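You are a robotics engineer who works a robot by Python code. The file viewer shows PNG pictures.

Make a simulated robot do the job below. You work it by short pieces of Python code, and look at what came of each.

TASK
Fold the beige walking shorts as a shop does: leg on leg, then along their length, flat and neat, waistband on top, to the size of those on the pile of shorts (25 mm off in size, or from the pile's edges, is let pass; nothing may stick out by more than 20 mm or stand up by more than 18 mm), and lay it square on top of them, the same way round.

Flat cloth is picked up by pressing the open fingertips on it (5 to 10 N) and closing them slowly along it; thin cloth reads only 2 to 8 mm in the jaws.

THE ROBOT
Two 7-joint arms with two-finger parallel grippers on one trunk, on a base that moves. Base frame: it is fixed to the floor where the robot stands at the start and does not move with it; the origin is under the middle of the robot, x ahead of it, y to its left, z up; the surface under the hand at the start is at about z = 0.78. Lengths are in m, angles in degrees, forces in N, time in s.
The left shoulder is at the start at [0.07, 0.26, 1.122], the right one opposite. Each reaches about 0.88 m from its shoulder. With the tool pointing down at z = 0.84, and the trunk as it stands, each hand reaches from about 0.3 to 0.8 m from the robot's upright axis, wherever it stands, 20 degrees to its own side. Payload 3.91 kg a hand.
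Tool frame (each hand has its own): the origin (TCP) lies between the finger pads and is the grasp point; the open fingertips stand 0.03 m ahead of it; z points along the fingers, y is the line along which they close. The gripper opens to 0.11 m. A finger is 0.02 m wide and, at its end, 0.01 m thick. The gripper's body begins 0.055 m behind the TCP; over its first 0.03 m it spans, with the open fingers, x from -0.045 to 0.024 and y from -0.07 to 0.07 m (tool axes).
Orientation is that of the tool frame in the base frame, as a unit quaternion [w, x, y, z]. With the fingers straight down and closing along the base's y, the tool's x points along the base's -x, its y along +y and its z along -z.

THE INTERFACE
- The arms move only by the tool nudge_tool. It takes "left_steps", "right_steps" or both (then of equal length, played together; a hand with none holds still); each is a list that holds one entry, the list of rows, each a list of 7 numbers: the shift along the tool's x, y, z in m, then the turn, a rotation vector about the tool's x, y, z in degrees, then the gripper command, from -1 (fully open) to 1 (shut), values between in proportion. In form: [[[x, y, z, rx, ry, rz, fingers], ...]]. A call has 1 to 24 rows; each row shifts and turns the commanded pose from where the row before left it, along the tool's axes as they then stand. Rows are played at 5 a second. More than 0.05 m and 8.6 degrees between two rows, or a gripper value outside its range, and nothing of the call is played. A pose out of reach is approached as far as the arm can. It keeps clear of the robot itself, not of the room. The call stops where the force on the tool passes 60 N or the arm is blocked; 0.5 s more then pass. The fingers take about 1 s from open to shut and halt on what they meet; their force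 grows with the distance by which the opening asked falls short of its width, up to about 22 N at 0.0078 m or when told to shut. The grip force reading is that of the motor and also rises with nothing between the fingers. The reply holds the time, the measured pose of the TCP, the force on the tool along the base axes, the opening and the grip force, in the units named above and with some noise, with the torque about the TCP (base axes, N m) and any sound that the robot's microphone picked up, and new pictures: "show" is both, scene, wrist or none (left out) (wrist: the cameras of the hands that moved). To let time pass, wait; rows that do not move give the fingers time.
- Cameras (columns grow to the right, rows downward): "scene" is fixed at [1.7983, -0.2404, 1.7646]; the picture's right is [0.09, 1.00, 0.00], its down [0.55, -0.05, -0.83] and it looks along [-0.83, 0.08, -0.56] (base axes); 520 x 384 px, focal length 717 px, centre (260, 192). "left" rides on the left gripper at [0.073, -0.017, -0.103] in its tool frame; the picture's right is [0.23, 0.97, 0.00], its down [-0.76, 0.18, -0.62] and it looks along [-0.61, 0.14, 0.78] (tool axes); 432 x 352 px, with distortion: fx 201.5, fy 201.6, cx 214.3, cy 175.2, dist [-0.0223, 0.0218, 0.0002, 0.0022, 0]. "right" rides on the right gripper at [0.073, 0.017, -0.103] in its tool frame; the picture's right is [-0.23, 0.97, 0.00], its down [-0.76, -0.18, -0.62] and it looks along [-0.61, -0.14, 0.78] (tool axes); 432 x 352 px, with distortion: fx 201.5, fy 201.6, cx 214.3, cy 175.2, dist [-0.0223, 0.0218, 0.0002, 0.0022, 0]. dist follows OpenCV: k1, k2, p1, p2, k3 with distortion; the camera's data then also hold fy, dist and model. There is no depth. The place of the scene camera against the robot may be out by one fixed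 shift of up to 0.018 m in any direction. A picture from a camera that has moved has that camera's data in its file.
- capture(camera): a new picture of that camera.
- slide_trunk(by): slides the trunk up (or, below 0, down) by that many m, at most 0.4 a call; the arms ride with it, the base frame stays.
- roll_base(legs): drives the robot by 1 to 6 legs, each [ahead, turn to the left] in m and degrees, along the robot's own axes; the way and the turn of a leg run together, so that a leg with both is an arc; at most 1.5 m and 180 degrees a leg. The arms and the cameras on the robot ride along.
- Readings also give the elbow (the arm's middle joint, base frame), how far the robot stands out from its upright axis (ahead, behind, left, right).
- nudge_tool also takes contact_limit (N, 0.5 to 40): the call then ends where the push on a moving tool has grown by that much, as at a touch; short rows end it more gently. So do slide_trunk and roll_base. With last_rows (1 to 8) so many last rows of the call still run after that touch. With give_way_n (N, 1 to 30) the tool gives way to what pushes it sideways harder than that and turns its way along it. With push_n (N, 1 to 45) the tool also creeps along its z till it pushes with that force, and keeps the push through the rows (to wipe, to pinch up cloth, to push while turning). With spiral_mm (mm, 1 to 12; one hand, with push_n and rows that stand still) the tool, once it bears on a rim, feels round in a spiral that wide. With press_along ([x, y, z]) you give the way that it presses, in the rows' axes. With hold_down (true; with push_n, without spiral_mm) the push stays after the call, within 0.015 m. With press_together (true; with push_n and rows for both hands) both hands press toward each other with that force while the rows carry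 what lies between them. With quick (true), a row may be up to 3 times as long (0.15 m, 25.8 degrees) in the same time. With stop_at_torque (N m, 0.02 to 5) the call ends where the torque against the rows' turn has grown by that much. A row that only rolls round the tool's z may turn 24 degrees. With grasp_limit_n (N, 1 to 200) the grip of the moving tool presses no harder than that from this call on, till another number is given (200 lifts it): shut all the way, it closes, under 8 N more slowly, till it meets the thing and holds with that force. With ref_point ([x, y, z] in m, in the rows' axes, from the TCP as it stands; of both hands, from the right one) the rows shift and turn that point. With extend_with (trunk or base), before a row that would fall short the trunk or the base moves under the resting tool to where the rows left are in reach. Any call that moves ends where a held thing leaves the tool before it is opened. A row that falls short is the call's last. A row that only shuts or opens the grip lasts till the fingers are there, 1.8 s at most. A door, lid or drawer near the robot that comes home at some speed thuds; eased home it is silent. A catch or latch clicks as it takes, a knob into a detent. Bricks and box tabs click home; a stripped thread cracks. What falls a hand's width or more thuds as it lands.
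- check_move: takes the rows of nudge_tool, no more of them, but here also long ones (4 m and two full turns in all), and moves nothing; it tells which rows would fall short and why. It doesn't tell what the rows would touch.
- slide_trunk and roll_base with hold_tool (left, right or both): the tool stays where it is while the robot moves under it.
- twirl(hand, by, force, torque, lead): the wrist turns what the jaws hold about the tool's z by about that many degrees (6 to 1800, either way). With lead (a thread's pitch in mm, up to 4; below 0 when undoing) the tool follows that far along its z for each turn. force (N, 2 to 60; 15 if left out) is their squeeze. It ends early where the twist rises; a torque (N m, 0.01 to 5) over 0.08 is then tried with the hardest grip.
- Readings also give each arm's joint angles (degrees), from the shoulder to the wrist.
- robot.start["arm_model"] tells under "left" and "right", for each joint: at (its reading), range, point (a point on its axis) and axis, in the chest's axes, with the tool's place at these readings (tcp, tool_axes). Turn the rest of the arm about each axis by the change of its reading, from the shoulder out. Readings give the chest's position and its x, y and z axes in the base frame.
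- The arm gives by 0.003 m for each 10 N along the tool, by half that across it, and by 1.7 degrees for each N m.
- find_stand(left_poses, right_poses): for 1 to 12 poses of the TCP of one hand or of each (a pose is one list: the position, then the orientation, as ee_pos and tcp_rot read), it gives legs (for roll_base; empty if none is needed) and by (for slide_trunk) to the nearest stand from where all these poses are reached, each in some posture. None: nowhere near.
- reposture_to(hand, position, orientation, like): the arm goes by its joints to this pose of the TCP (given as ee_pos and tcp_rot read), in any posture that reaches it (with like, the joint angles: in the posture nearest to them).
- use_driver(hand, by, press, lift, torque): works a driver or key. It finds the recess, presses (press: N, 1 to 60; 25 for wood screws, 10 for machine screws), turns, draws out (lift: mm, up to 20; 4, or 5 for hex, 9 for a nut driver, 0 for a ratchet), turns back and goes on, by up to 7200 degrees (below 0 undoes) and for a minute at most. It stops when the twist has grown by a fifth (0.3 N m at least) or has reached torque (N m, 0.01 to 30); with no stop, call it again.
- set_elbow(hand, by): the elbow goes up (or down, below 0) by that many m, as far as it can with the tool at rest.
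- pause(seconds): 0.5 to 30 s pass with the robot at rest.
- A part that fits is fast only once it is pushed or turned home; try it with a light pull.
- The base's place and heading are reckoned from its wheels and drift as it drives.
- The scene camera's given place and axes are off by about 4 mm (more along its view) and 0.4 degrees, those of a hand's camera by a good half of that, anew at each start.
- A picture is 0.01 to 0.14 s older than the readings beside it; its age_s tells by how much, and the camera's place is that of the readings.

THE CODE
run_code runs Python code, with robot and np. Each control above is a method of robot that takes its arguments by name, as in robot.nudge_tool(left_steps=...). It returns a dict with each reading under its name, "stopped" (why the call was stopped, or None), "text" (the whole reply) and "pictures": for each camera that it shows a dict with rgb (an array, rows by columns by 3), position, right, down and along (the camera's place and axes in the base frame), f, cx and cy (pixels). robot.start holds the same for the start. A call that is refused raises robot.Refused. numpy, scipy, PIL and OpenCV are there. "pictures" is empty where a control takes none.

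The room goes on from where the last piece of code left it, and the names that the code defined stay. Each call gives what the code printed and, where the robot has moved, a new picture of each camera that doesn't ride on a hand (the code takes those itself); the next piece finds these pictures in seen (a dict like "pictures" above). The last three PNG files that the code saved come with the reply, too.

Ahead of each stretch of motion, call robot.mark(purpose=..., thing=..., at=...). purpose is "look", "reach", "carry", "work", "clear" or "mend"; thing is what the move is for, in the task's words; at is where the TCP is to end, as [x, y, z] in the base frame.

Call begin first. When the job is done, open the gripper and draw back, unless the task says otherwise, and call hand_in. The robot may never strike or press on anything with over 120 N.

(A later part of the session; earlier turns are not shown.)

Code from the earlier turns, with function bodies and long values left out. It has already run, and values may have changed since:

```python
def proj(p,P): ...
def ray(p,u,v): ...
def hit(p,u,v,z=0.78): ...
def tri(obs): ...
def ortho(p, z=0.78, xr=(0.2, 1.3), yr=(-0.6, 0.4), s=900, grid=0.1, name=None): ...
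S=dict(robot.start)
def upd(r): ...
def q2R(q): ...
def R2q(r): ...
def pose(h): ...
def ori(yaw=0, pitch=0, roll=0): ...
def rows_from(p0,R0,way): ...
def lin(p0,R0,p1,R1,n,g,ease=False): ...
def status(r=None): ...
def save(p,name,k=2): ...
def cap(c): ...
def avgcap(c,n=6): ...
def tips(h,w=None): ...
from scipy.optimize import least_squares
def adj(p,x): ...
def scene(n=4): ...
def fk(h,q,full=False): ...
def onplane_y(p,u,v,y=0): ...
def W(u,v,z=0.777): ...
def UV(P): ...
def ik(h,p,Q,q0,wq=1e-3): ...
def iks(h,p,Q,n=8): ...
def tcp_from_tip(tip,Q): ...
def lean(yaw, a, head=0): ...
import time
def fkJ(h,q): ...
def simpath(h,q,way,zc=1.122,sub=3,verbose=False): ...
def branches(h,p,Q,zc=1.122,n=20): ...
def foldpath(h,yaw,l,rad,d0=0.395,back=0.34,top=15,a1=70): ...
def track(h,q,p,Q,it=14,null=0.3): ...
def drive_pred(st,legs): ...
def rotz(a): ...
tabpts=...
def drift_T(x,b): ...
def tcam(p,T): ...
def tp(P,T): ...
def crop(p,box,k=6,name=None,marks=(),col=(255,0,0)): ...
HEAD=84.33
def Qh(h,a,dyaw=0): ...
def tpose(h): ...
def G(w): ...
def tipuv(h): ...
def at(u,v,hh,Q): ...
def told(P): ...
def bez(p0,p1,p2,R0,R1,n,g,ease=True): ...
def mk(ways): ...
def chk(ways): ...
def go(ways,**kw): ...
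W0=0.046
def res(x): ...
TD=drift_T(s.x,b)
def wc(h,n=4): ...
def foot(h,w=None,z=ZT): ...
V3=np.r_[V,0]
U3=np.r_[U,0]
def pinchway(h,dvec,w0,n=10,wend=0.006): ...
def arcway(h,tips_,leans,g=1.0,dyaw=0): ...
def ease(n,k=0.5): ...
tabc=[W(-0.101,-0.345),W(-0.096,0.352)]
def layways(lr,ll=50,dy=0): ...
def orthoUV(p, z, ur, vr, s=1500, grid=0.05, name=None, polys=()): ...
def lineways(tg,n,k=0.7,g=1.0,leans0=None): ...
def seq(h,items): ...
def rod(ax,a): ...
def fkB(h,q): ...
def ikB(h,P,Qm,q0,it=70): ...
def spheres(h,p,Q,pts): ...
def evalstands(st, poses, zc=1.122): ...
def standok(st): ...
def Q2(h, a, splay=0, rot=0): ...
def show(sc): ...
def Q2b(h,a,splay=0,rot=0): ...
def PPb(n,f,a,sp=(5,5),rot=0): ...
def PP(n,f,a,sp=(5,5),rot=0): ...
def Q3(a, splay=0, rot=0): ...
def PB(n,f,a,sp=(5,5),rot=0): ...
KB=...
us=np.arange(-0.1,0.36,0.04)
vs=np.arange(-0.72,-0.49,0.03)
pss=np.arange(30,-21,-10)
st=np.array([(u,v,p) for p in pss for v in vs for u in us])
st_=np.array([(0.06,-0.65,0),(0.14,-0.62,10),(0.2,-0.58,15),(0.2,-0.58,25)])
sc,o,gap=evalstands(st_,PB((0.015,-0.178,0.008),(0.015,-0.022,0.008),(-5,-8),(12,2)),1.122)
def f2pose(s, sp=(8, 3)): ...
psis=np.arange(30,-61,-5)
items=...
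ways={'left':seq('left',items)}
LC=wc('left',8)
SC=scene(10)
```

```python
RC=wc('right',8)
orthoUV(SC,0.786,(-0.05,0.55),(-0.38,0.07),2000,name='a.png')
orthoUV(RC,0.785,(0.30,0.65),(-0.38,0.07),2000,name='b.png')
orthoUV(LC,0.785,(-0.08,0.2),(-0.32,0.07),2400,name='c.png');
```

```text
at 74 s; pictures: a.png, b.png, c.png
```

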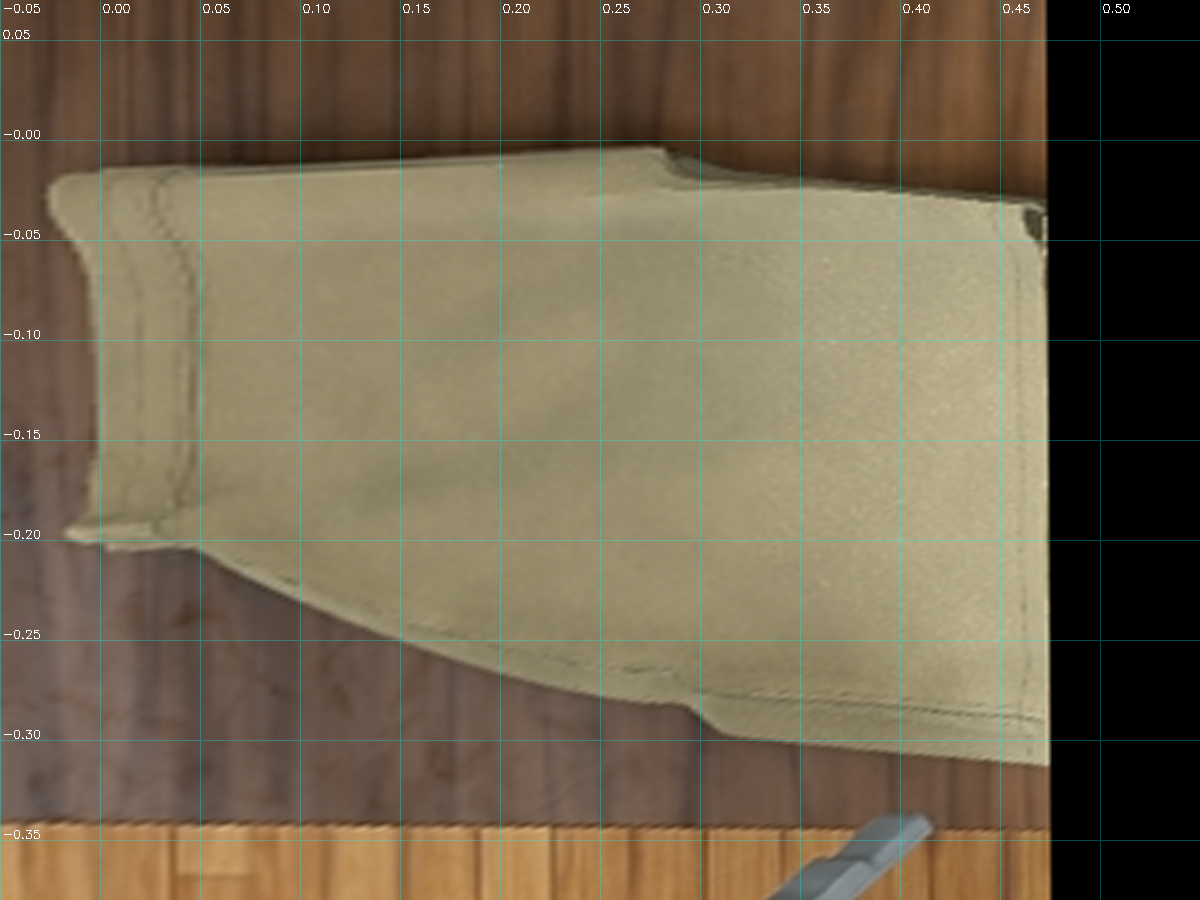

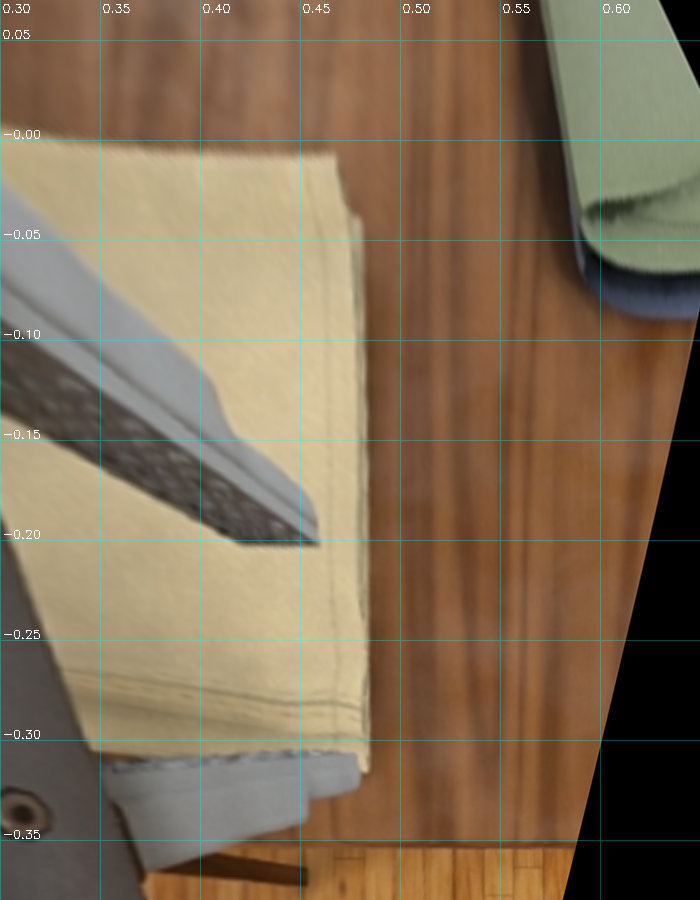

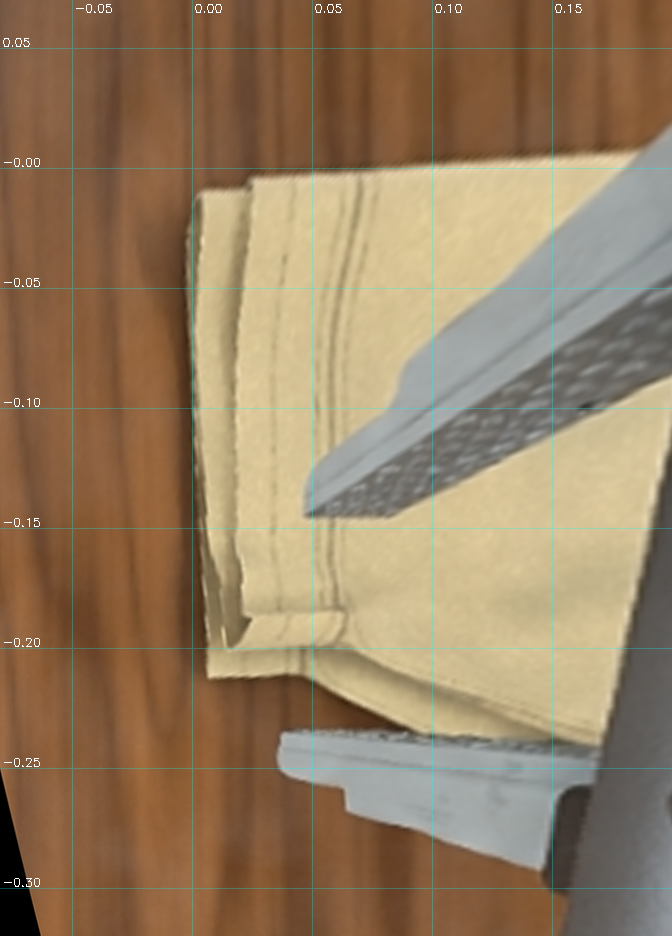

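```python
def legB(st,a,t):
    m=np.radians(st[:,2]+t/2); c=a*np.sinc(np.radians(t)/2/np.pi)
    return np.c_[st[:,0]-c*np.sin(m),st[:,1]+c*np.cos(m),st[:,2]+t]
def F2(u,hh,a,dv=0,sp=(8,3)): return PB((u,-0.186+dv,hh),(u,-0.032+dv,hh),a,sp)
KA=[F2(0.022,0.06,(-4,-7)),F2(0.022,0.008,(-4,-7))]
K1={u:F2(u,0.012+(u-0.04)*1.25,(2,-2),0.003) for u in(0.11,0.13,0.15,0.17)}
K2={u:F2(u,0.215-max(0,u-0.31)*0.7,(8,6),0.006) for u in(0.27,0.29,0.31,0.33)}
KC=[F2(0.49,0.028,(30,18),0.009),F2(0.535,0.06,(26,14),0.009)]
N=1500; rng=np.random.default_rng(1)
A=np.c_[rng.uniform(0.17,0.30,N),rng.uniform(-0.60,-0.49,N),rng.uniform(10,30,N)]
A=A[np.hypot(A[:,0]+0.045,A[:,1]+0.322)>0.325]
sA=np.min([evalstands(A,k)[0] for k in KA],0); A=A[np.argsort(-sA)[:60]]; sA=np.sort(sA)[::-1][:60]; print(np.round(A[:8],3),np.round(sA[[0,10,30,59]],1))
idx=rng.integers(0,60,2500); AA=A[idx]; a1=rng.uniform(-0.04,0.08,2500)*0; t1=rng.uniform(-32,-15,2500); a2=rng.uniform(0,0.12,2500); t2=rng.uniform(-42,-22,2500)
B=legB(AA,a1,t1); C=legB(B,a2,t2)
s1=np.array([np.minimum(evalstands(A,k)[0][idx],evalstands(B,k)[0]) for k in K1.values()])
s2=np.array([np.minimum(evalstands(B,k)[0],evalstands(C,k)[0]) for k in K2.values()])
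s3=np.min([evalstands(C,k)[0] for k in KC],0)
tot=np.min([sA[idx],s1.max(0),s2.max(0),s3],0)
for i in np.argsort(-tot)[:10]: print(round(tot[i],1),np.round(AA[i],3),round(t1[i]),round(a2[i],3),round(t2[i]),np.round(C[i],3),list(K1)[s1[:,i].argmax()],list(K2)[s2[:,i].argmax()],np.round([sA[idx][i],s1[:,i].max(),s2[:,i].max(),s3[i]],1))
```

```text
[[ 0.171 -0.572 20.076]
 [ 0.178 -0.571 20.703]
 [ 0.188 -0.558 22.304]
 [ 0.221 -0.528 29.033]
 [ 0.173 -0.581 19.696]
 [ 0.185 -0.556 21.951]
 [ 0.179 -0.572 19.582]
 [ 0.188 -0.552 22.626]] [10.8  9.5  8.8  8. ]
2.6 [ 0.175 -0.563 17.913] -26 0.073 -34 [  0.206  -0.498 -42.593] 0.11 0.27 [ 8.5  2.6  5.5 12.5]
2.6 [ 0.175 -0.563 17.913] -25 0.107 -31 [  0.216  -0.465 -38.645] 0.11 0.27 [8.5 2.6 4.7 8.2]
2.6 [ 0.175 -0.563 17.913] -29 0.045 -36 [  0.196  -0.524 -46.484] 0.11 0.29 [ 8.5  2.6  4.3 11.3]
2.4 [ 0.175 -0.563 17.913] -29 0.078 -35 [  0.212  -0.496 -46.324] 0.11 0.29 [ 8.5  2.4  4.7 15.2]
2.2 [ 0.211 -0.526 25.291] -25 0.117 -34 [  0.245  -0.415 -33.677] 0.11 0.27 [8.  2.2 3.8 5.9]
2.2 [ 0.211 -0.526 25.291] -27 0.045 -34 [  0.225  -0.484 -35.381] 0.11 0.27 [8.  2.2 6.5 4.1]
2.2 [ 0.211 -0.526 25.291] -25 0.023 -40 [  0.219  -0.504 -39.655] 0.11 0.27 [ 8.   2.2  3.9 10.2]
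2.2 [ 0.211 -0.526 25.291] -26 0.057 -41 [  0.231  -0.473 -41.007] 0.11 0.27 [ 8.   2.2  4.5 15.1]
2.2 [ 0.211 -0.526 25.291] -27 0.081 -32 [  0.236  -0.449 -33.998] 0.11 0.27 [8.  2.2 6.6 4.9]
2.2 [ 0.211 -0.526 25.291] -26 0.105 -37 [  0.245  -0.428 -37.486] 0.11 0.27 [ 8.   2.2  4.1 11. ]
at 74 s; pictures: none, as the robot has not moved
```

```python
def truebase():
    b=S['robot x, y, heading']; tb=tp([b[0],b[1],0],TD); return np.r_[UV(tb),b[2]+TD[0].as_euler('xyz',degrees=True)[2]-HEAD]
def emu(stand,p,Q,dz=0):
    cur=truebase(); Rr=rotz(cur[2]-stand[2])
    return Rr.apply(np.array(p)-W(stand[0],stand[1],0))+W(cur[0],cur[1],0)-[0,0,dz],Rr*Q
def chkseq(items,g=0.0,verbose=True):
    ways={h:[(*emu(st_,*k[h]),g) for st_,k in items] for h in('left','right')}
    t=robot.check_move(**mk(ways))['text']
    if verbose: print(t)
    return t
print(truebase())
A=np.array([0.19,-0.56,19.]); 
for t1,a2,t2 in((-26,0.06,-32),(-22,0.06,-34)):
    B=legB(A[None],0,t1)[0]; C=legB(B[None],a2,t2)[0]; print(B,C)
    sp=(10,4)
    k1=F2(0.14,0.14,(2,-2),0.003,sp); k2=F2(0.29,0.215,(8,6),0.006,sp)
    items=[(A,F2(0.022,0.10,(-4,-7),0,sp)),(A,F2(0.022,0.008,(-4,-7),0,sp)),(A,F2(0.08,0.08,(0,-4),0,sp)),(A,k1),((A+B)/2,k1),(B,k1),(B,F2(0.21,0.19,(5,2),0.004,sp)),(B,k2),((B+C)/2,k2),(C,k2),(C,F2(0.40,0.14,(18,12),0.008,sp)),(C,F2(0.49,0.028,(30,18),0.009,sp)),(C,F2(0.535,0.06,(26,14),0.009,sp))]
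    chkseq(items)
    print([ (round(float(evalstands(s_[None],k)[0][0]),1),round(float(evalstands(s_[None],k)[2][0]),3)) for s_,k in items])
```

```text
[ 0.38635904 -0.7748244   6.33785165]
[ 0.19 -0.56 -7.  ] [  0.21314035  -0.50548474 -39.        ]
left hand would fall short: row 4 (row 4: joint 2 at its end (1 is at the shoulder); short by 0.021 m and 1.0 degrees; another posture of the arm reaches the last pose; with extend_with the robot looks for a place from which the rows are in reach)
[(8.3, 0.03), (7.2, 0.03), (8.5, 0.03), (-1.0, 0.04), (16.8, 0.03), (7.6, 0.03), (18.0, 0.03), (3.1, 0.03), (17.9, 0.03), (9.5, 0.03), (18.5, 0.031), (12.1, 0.034), (7.4, 0.034)]
[ 0.19 -0.56 -3.  ] [  0.21022144  -0.50444206 -37.        ]
left hand would fall short: row 4, 8 (row 4: joint 2 at its end (1 is at the shoulder); short by 0.021 m and 1.0 degrees; another posture of the arm reaches the last pose; with extend_with the robot looks for a place from which the rows are in reach)
[(8.3, 0.03), (7.2, 0.03), (8.5, 0.03), (-1.0, 0.04), (14.6, 0.03), (10.2, 0.03), (15.9, 0.03), (-1.0, 0.043), (17.9, 0.03), (11.4, 0.03), (18.5, 0.031), (8.1, 0.034), (2.2, 0.034)]
at 74 s; pictures: scene
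```

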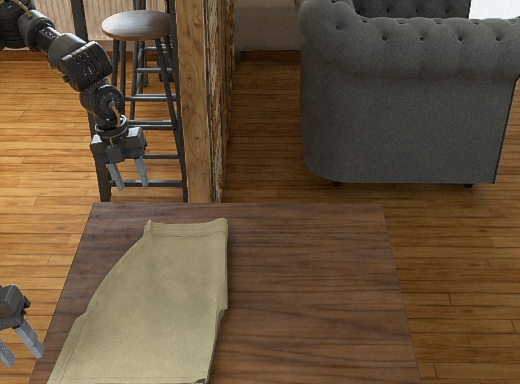

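```python
A=np.array([0.19,-0.56,18.]); sp=(9,4)
for t1,a2,t2 in((-25,0.06,-33),):
    B=legB(A[None],0,t1)[0]; C=legB(B[None],a2,t2)[0]; print(B,C)
    k1=F2(0.135,0.14,(6,-16),0.003,sp); k2=F2(0.29,0.215,(14,-8),0.006,sp)
    items=[(A,F2(0.022,0.10,(-4,-7),0,sp)),(A,F2(0.022,0.008,(-4,-7),0,sp)),(A,F2(0.08,0.08,(0,-10),0,sp)),(A,k1),((A+B)/2,k1),(B,k1),(B,F2(0.21,0.19,(10,-12),0.004,sp)),(B,k2),((B+C)/2,k2),(C,k2),(C,F2(0.40,0.14,(22,6),0.008,sp)),(C,F2(0.49,0.028,(30,18),0.009,sp)),(C,F2(0.535,0.06,(26,10),0.009,sp))]
    chkseq(items)
    print([ (round(float(evalstands(s_[None],k)[0][0]),1),round(float(evalstands(s_[None],k)[2][0]),3)) for s_,k in items])
cur=truebase(); d=A[:2]-cur[:2]; hd=np.degrees(np.arctan2(-d[0],d[1])); print(cur,np.linalg.norm(d),hd)
def solve_legs(cur,goal):
    # turn on the spot, then one arc
    d=goal[:2]-cur[:2]; hd=np.degrees(np.arctan2(-d[0],d[1])); t=2*(goal[2]-hd); h0=hd-t/2
    return [[0,float(h0-cur[2])],[float(np.linalg.norm(d)/np.sinc(np.radians(t)/2/np.pi)),float(t)]]
print(solve_legs(cur,A))
```

```text
[ 0.19 -0.56 -7.  ] [  0.21359562  -0.50573379 -40.        ]
every row is in reach
[(8.0, 0.027), (7.0, 0.027), (14.6, 0.03), (8.1, 0.03), (17.9, 0.03), (9.8, 0.03), (17.9, 0.03), (11.1, 0.03), (17.9, 0.03), (12.4, 0.03), (18.5, 0.031), (12.7, 0.031), (14.8, 0.031)]
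[ 0.38635904 -0.7748244   6.33785165] 0.2910436331397886 42.4286984241781
[[0, 60.519545198902534], [0.30005213611167414, -48.8573968483562]]
at 74 s; pictures: scene
```

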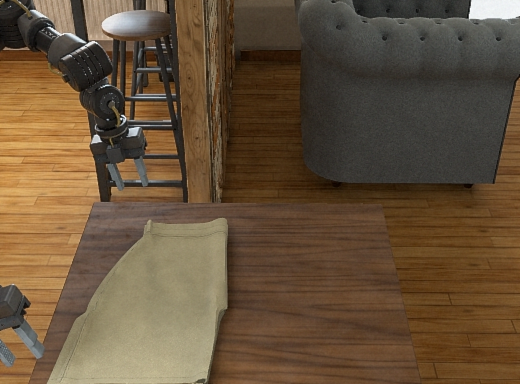

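```python
robot.mark(purpose='reach',thing='the waistband of the beige shorts',at=told(W(0.022,-0.11,0.9)))
r=upd(robot.roll_base(legs=[[0,36.0],[0.291,0],[0,-24.3]])); print(r['stopped'],truebase(),tipuv('left'),tipuv('right'))
LC=wc('left'); RC=wc('right'); SC=scene()
crop(LC,(0,0,432,230),3,'l.png',tabc+tabpts); crop(RC,(0,0,432,230),3,'r.png',tabc+tabpts+[W(0.287,-0.282,0.783),W(0.006,-0.208,0.783)]); crop(SC,(20,100,340,384),4,'s.png',[tp(t,TD) for t in tips('left')+tips('right')]);
```

```text
None [ 0.1859384  -0.56307224 18.13785165] [-0.30474663 -0.10482892  0.10955057] [ 0.22196986 -0.08650223  0.11439203]
at 79 s; pictures: scene, l.png, r.png, s.png
```

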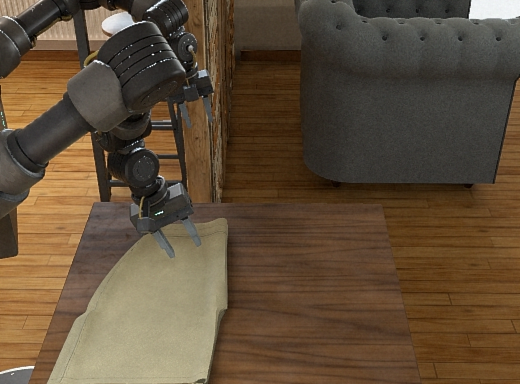

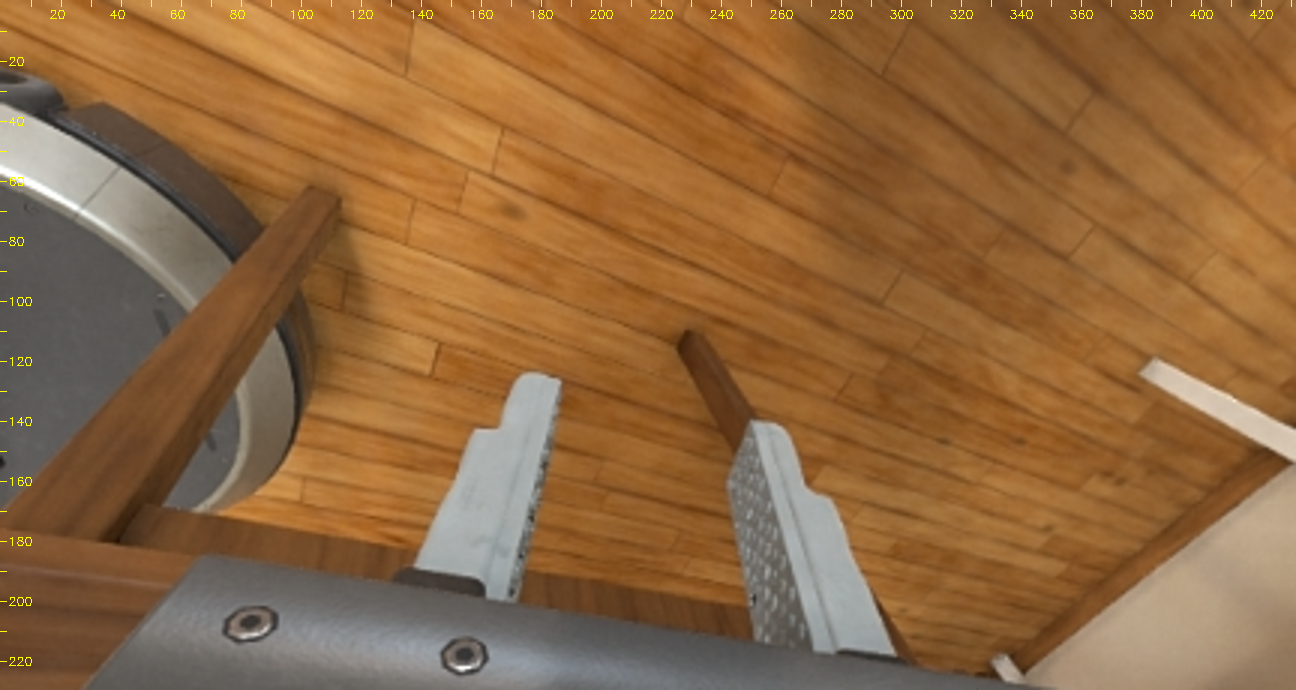

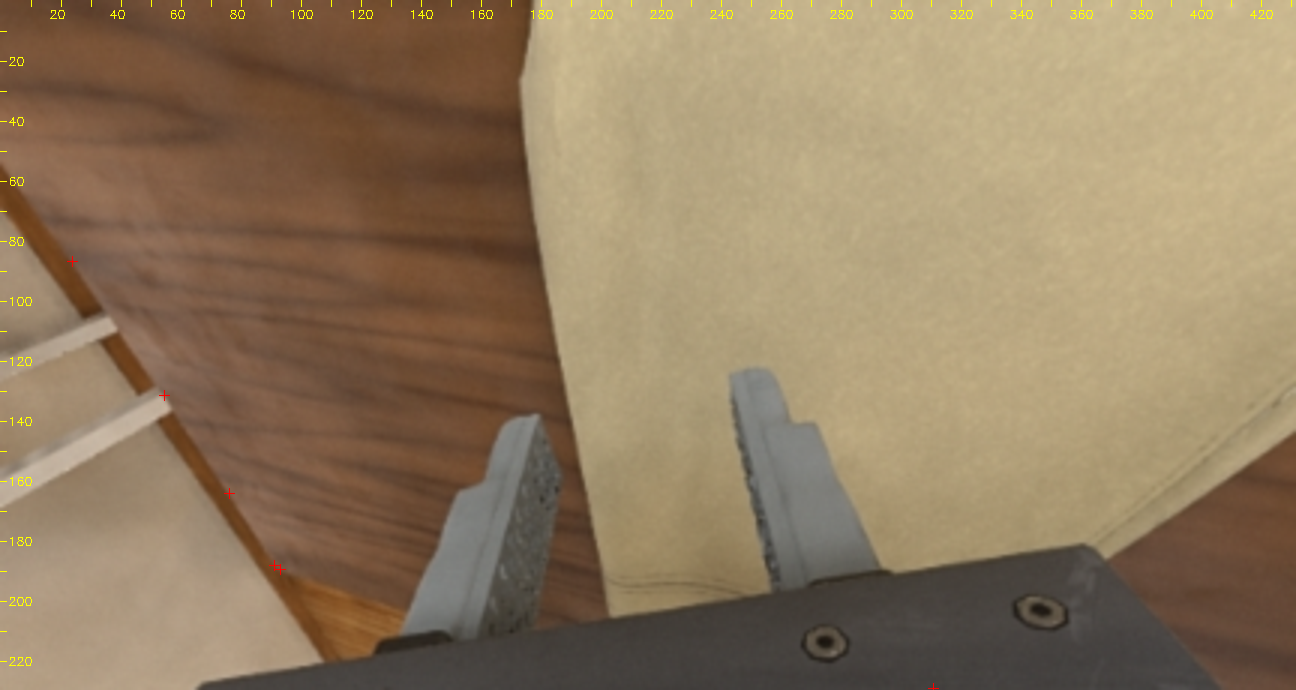

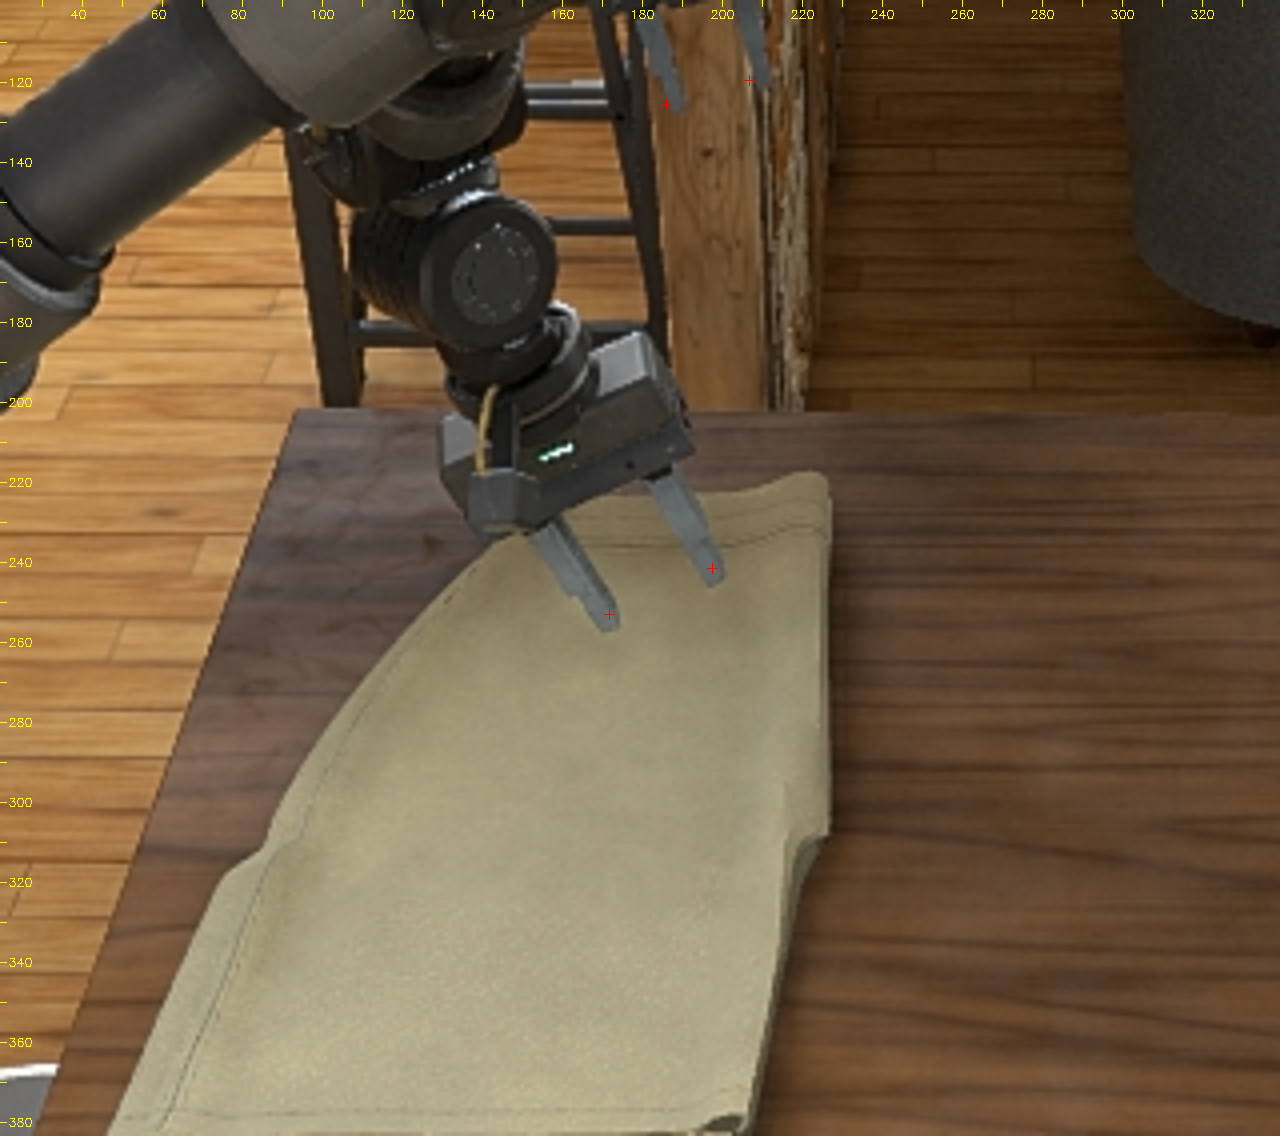

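```python
def refit(tipobs,extra=None,sig=1.0):
    global TD
    b=S['robot x, y, heading']; P=np.array([t for t,_ in tipobs]); ob=np.array([o for _,o in tipobs],float)
    old=TD; x0=np.r_[(tp([b[0],b[1],0],old)-[b[0],b[1],0])[:2],old[0].as_euler('xyz')[2]]
    def res(x):
        T=drift_T(x,b); o=list(((proj(SC,tp(P,T))-ob)/sig).ravel()) if len(P) else []
        if extra: o+=list(extra(T))
        return np.r_[o,(x-x0)[:2]/0.01,(x-x0)[2]/0.015]
    s=least_squares(res,x0); TD=drift_T(s.x,b); print('drift change',np.round((s.x-x0)[:2],4),round(np.degrees((s.x-x0)[2]),2),'res',np.round(s.fun,1))
tl_=sorted(tips('left'),key=lambda t:t[1]); tr_=sorted(tips('right'),key=lambda t:t[1])
refit([(tl_[0],(188.5,126)),(tl_[1],(210,120.3)),(tr_[0],(172,254.7)),(tr_[1],(198,243.2))])
print(truebase())
W2=0.054; sp=(9,4)
def K(nu,nv,fu,fv,hh,a,sp=(9,4),rot=0):
    hh=(hh,hh) if np.isscalar(hh) else hh
    return PB((nu,nv,hh[0]),(fu,fv,hh[1]),a,sp,rot)
kh=K(0.026,-0.187,0.021,-0.032,0.06,(-6,-7))
ways={}
for h in('left','right'):
    p0,Q0_=tpose(h); p,Q=kh[h]; mid=(p0+p)/2; mid[2]=p0[2]+0.01
    if h=='left': mid=mid+0.04*V3
    else: mid=mid-0.04*V3
    ways[h]=bez(p0,mid,p,Q0_,Q,17,(G(W0),G(W2)))
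chk(ways)
cur=truebase()[None]
print([round(float(evalstands(cur,{h:ways[h][i][:2] for h in ways})[2][0]),3) for i in range(0,17,2)])
```

```text
drift change [-0.0009  0.0017] -0.66 res [ 0.2  0.4 -0.5  0.2  0.2 -0.2 -0.  -0.1 -0.1  0.2 -0.8]
[ 0.18486582 -0.56151452 17.48225447]
left_steps 17 max step 0.024 7.4
right_steps 17 max step 0.017 5.9
every row is in reach
[0.39, 0.351, 0.288, 0.218, 0.156, 0.114, 0.071, 0.037, 0.028]
at 79 s; pictures: scene
```

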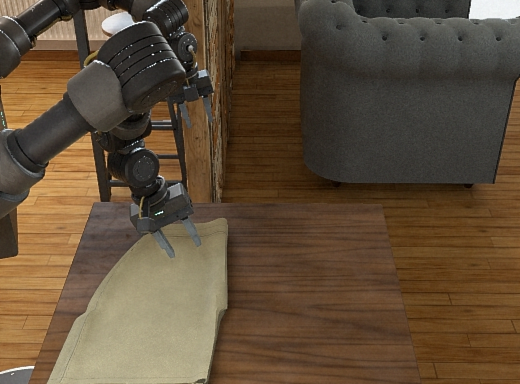

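```python
robot.mark(purpose='reach',thing='the waistband of the beige shorts',at=told(kh['right'][0]))
r=go(ways)
def footd(h,z,w=None):
    # finger footprints dropped straight down to height z
    return foot(h,w,z)
LC=wc('left'); RC=wc('right'); SC=scene()
crop(LC,(60,0,380,230),3,'l.png',footd('left',0.784)); crop(RC,(60,0,380,230),3,'r.png',footd('right',0.784)); crop(SC,(80,100,300,300),5,'s.png',[tp(t,TD) for t in tips('left')+tips('right')]);
```

```text
stopped: None
left tip [ 0.0202 -0.0329  0.0599] F [0.0, -0.5, 0.0] w 0.0548 gf 0.1 J [107.0, -3.7, -122.6, 75.8, -56.0, 30.8, -24.6]
right tip [ 0.0256 -0.1868  0.0609] F [-0.1, -0.1, 0.1] w 0.0521 gf 0.1 J [115.5, -18.4, -116.1, 104.6, -62.1, 14.0, 46.9]
["left joints allow a turn about the tool's z of: [160.0, -210.0]", "right joints allow a turn about the tool's z of: [130.0, -60.0]"]
at 83 s; pictures: scene, l.png, r.png, s.png
```

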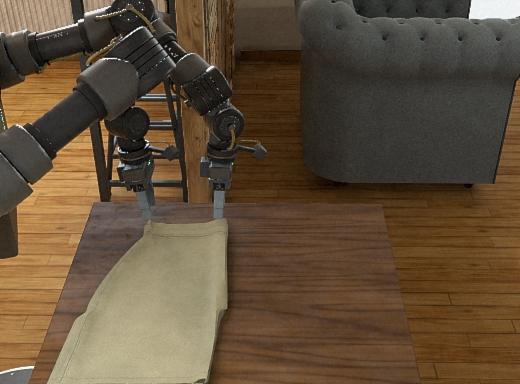

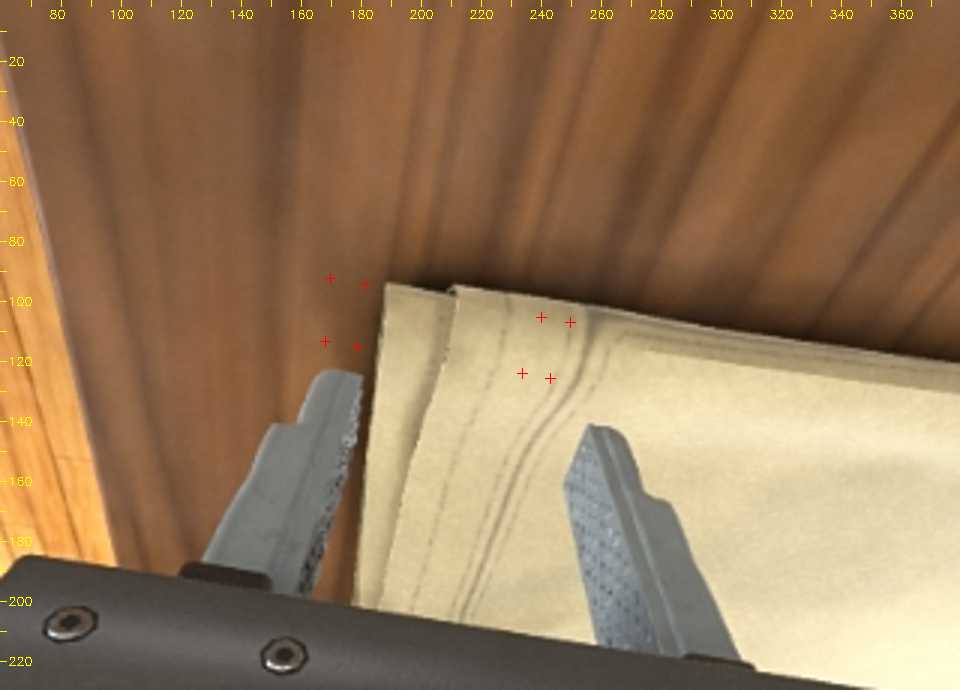

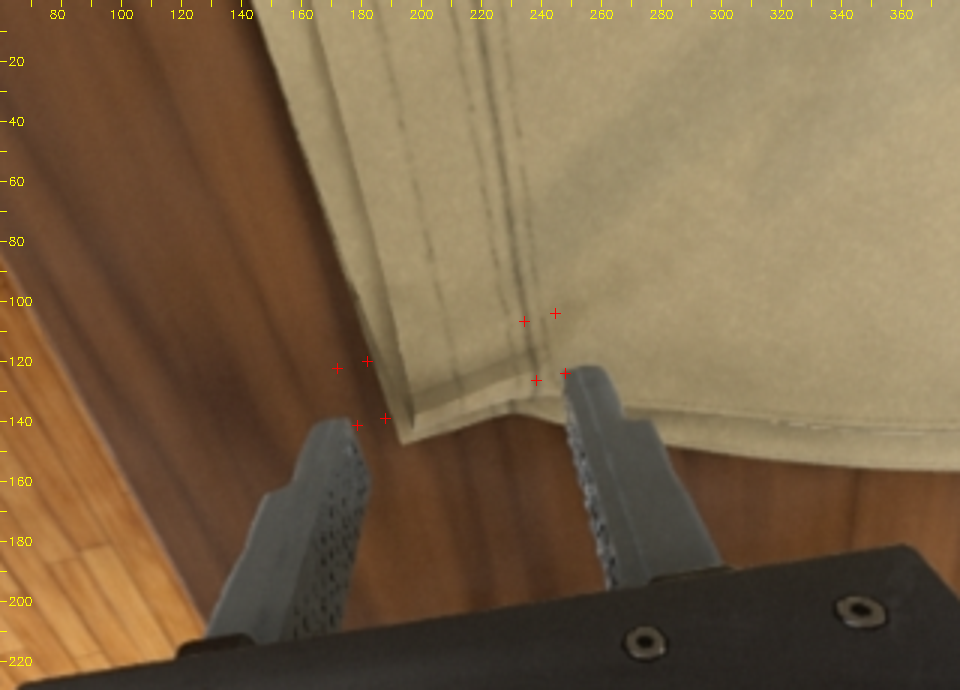

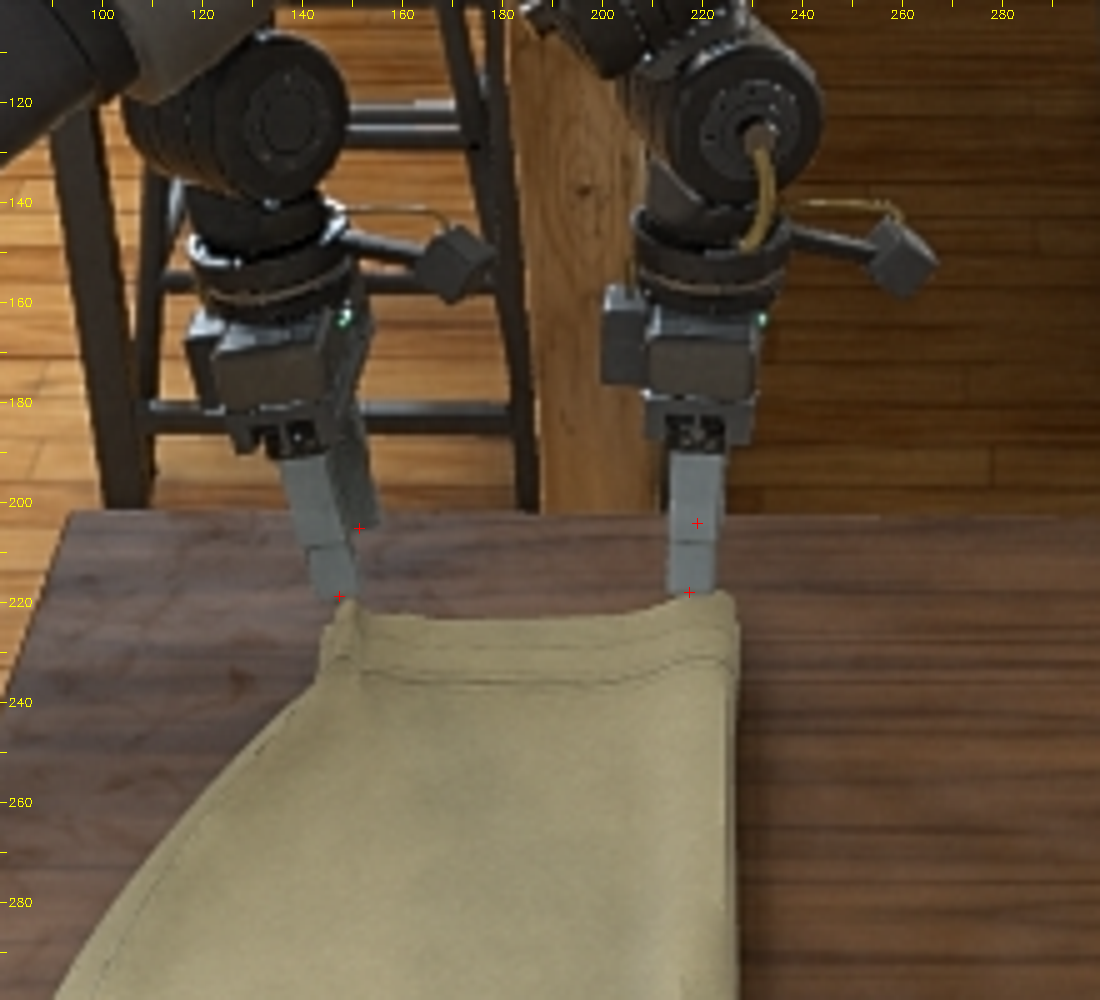

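```python
W2=0.059
kg=K(0.0255,-0.176,0.022,-0.031,0.012,(-6.5,-7.5),(9,4))
ways={h:lin(*tpose(h),*kg[h],5,G(W2),True) for h in('left','right')}
k0=K(0.0255,-0.176,0.022,-0.031,0.002,(-6.5,-7.5),(9,4))
chk({h:ways[h]+[(*k0[h],G(W2))] for h in ways})
```

```text
left_steps 6 max step 0.012 0.2
right_steps 6 max step 0.013 0.1
every row is in reach
at 83 s; pictures: scene
```

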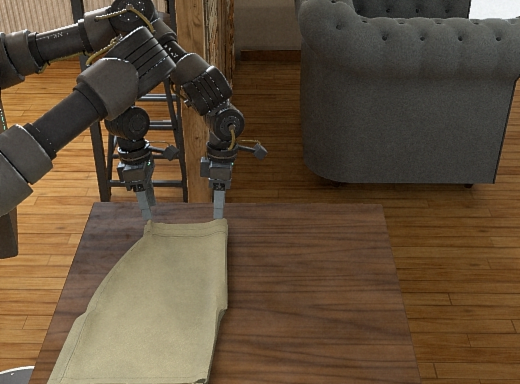

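```python
r=go(ways)
still=[[[0,0,0,0,0,0,G(W2)]]*4]
r=upd(robot.nudge_tool(left_steps=still,right_steps=still,push_n=7)); print(r['stopped'])
def rep():
    for h in('left','right'):
        F=np.array(S[h+'_wrist_force']); T_=np.array(S[h+'_ft_torque'])
        print(h,np.round(tipuv(h),4),'F',F,'tq about v',round(float(T_@V3),2),'about u',round(float(T_@U3),2),'w',S[h+'_width'],'gf',S[h+'_grip_force'],S[h+'_joint angles'])
rep()
LC=wc('left'); RC=wc('right'); SC=scene()
crop(LC,(100,40,340,230),4,'l.png'); crop(RC,(100,40,340,230),4,'r.png'); crop(SC,(120,190,250,270),9,'s.png');
```

```text
stopped: None
left tip [ 0.0225 -0.0313  0.0123] F [0.0, -0.1, 0.2] w 0.0589 gf 0.1 J [101.7, -4.3, -124.3, 73.2, -53.3, 27.9, -25.7]
right tip [ 0.0259 -0.1767  0.0123] F [0.0, -0.4, 0.9] w 0.0591 gf 0.2 J [106.4, -18.3, -117.7, 100.5, -66.1, 7.5, 43.3]
["left joints allow a turn about the tool's z of: [160.0, -210.0]", "right joints allow a turn about the tool's z of: [130.0, -90.0]"]
None
left [ 0.0228 -0.0308  0.0087] F [-0.6  1.5  6.4] tq about v 0.25 about u 0.16 w 0.0589 gf 0.1 [101.3, -4.6, -124.5, 72.9, -53.3, 27.3, -25.7]
right [ 0.0261 -0.1761  0.0084] F [-1.  -1.8  6. ] tq about v 0.17 about u -0.07 w 0.0589 gf 0.1 [105.8, -18.1, -118.1, 100.5, -65.8, 6.7, 43.2]
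at 86 s; pictures: scene, l.png, r.png, s.png
```

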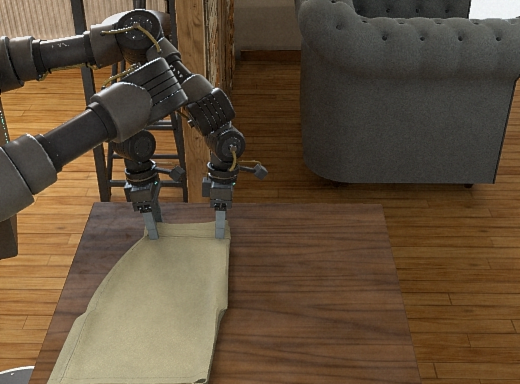

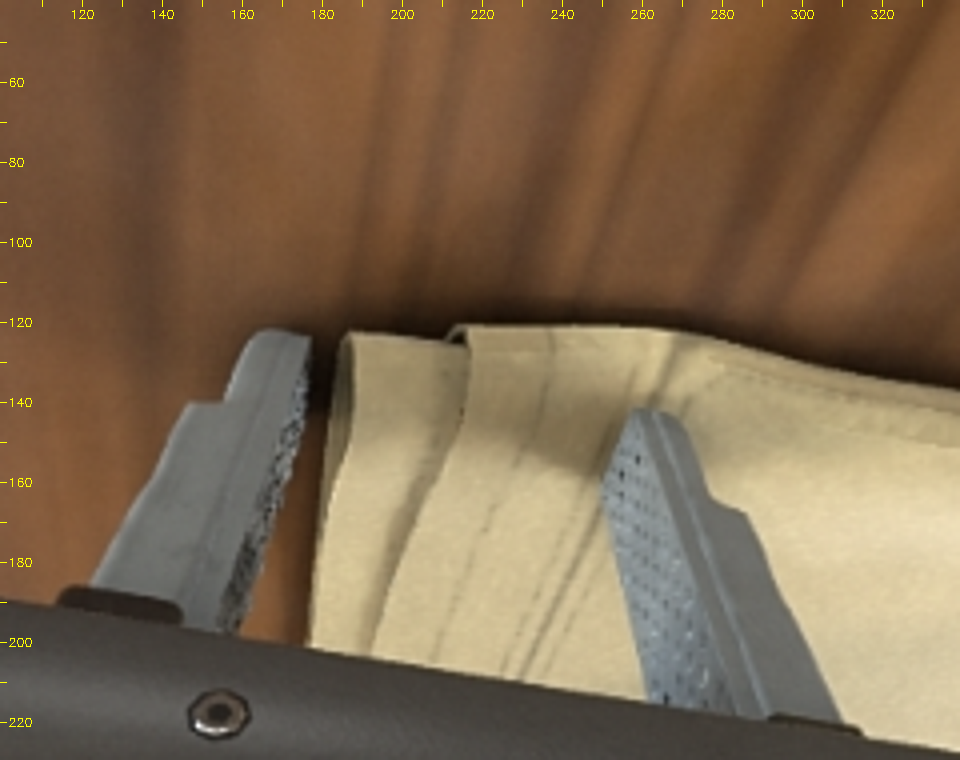

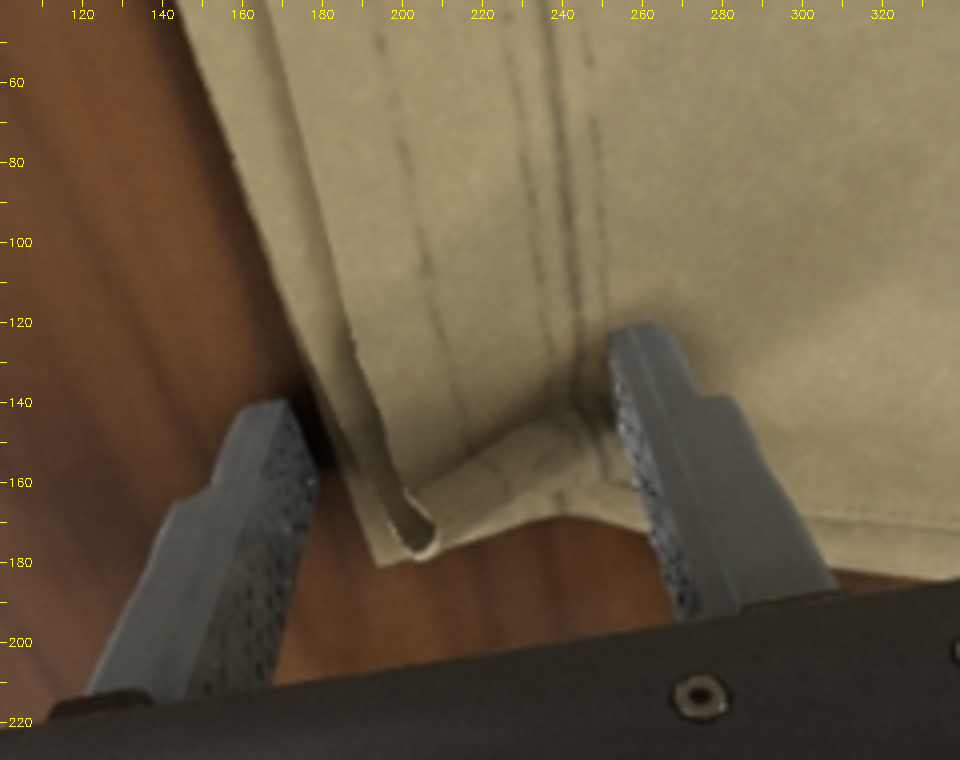

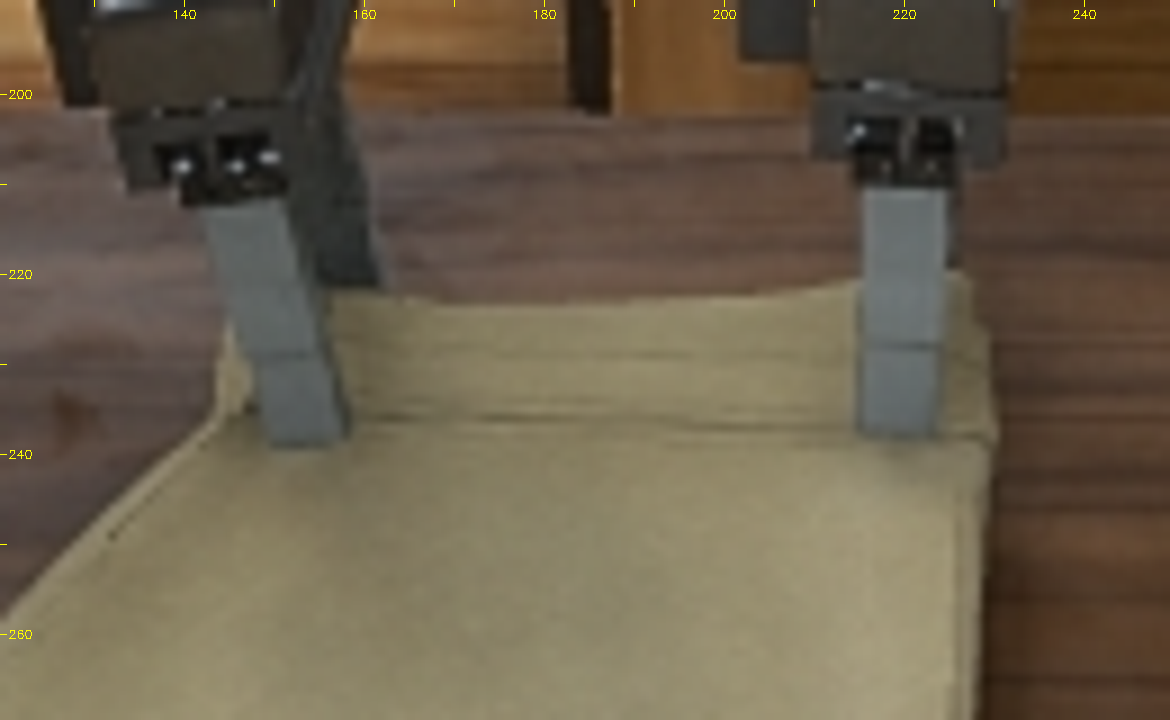

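```python
tl,tr=tipuv('left'),tipuv('right')
ways={'left':[],'right':[]}
def add(k,g):
    for h in ways: ways[h].append((*k[h],g))
for f_ in(0.5,1.0,1.0):
    add(K(tr[0],tr[1],tl[0],tl[1],(tr[2]-0.0012*f_,tl[2]-0.0012*f_),(-6.5+2.5*f_,-7.5+3*f_)),G(W2))
n=11
for i in range(1,n+3):
    f_=min(1,(i-0.5)/(n-0.5)); w=W2+(0.008-W2)*min(1,i/n)
    add(K(tr[0]+0.022*f_,tr[1],tl[0]+0.022*f_,tl[1],(tr[2]-0.0012,tl[2]-0.0012),(-4-2*f_,-4.5-2*f_)),G(w) if i<n else 1.0)
chk(ways)
robot.mark(purpose='work',thing='pinch the waistband of the beige shorts',at=told(ways['right'][-1][0]))
r=go(ways,push_n=7); rep()
LC=wc('left'); RC=wc('right'); SC=scene()
crop(LC,(100,40,340,230),4,'l.png'); crop(RC,(100,40,340,230),4,'r.png'); crop(SC,(120,190,250,270),9,'s.png');
```

```text
left_steps 16 max step 0.002 1.5
right_steps 16 max step 0.002 1.2
every row is in reach
stopped: None
left tip [ 0.0446 -0.0315  0.0094] F [-2.0, -1.1, 6.9] w 0.0078 gf 19.6 J [100.9, -7.5, -123.8, 70.9, -54.4, 28.1, -24.4]
right tip [ 0.0477 -0.1755  0.0085] F [-1.7, 1.3, 7.4] w 0.0092 gf 21.5 J [105.8, -15.7, -118.0, 104.7, -66.1, 5.3, 44.5]
["left joints allow a turn about the tool's z of: [160.0, -210.0]", "right joints allow a turn about the tool's z of: [130.0, -130.0]"]
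left [ 0.0446 -0.0315  0.0094] F [-2.  -1.1  6.9] tq about v -0.08 about u 0.04 w 0.0078 gf 19.6 [100.9, -7.5, -123.8, 70.9, -54.4, 28.1, -24.4]
right [ 0.0477 -0.1755  0.0085] F [-1.7  1.3  7.4] tq about v -0.03 about u 0.03 w 0.0092 gf 21.5 [105.8, -15.7, -118.0, 104.7, -66.1, 5.3, 44.5]
at 90 s; pictures: scene, l.png, r.png, s.png
```

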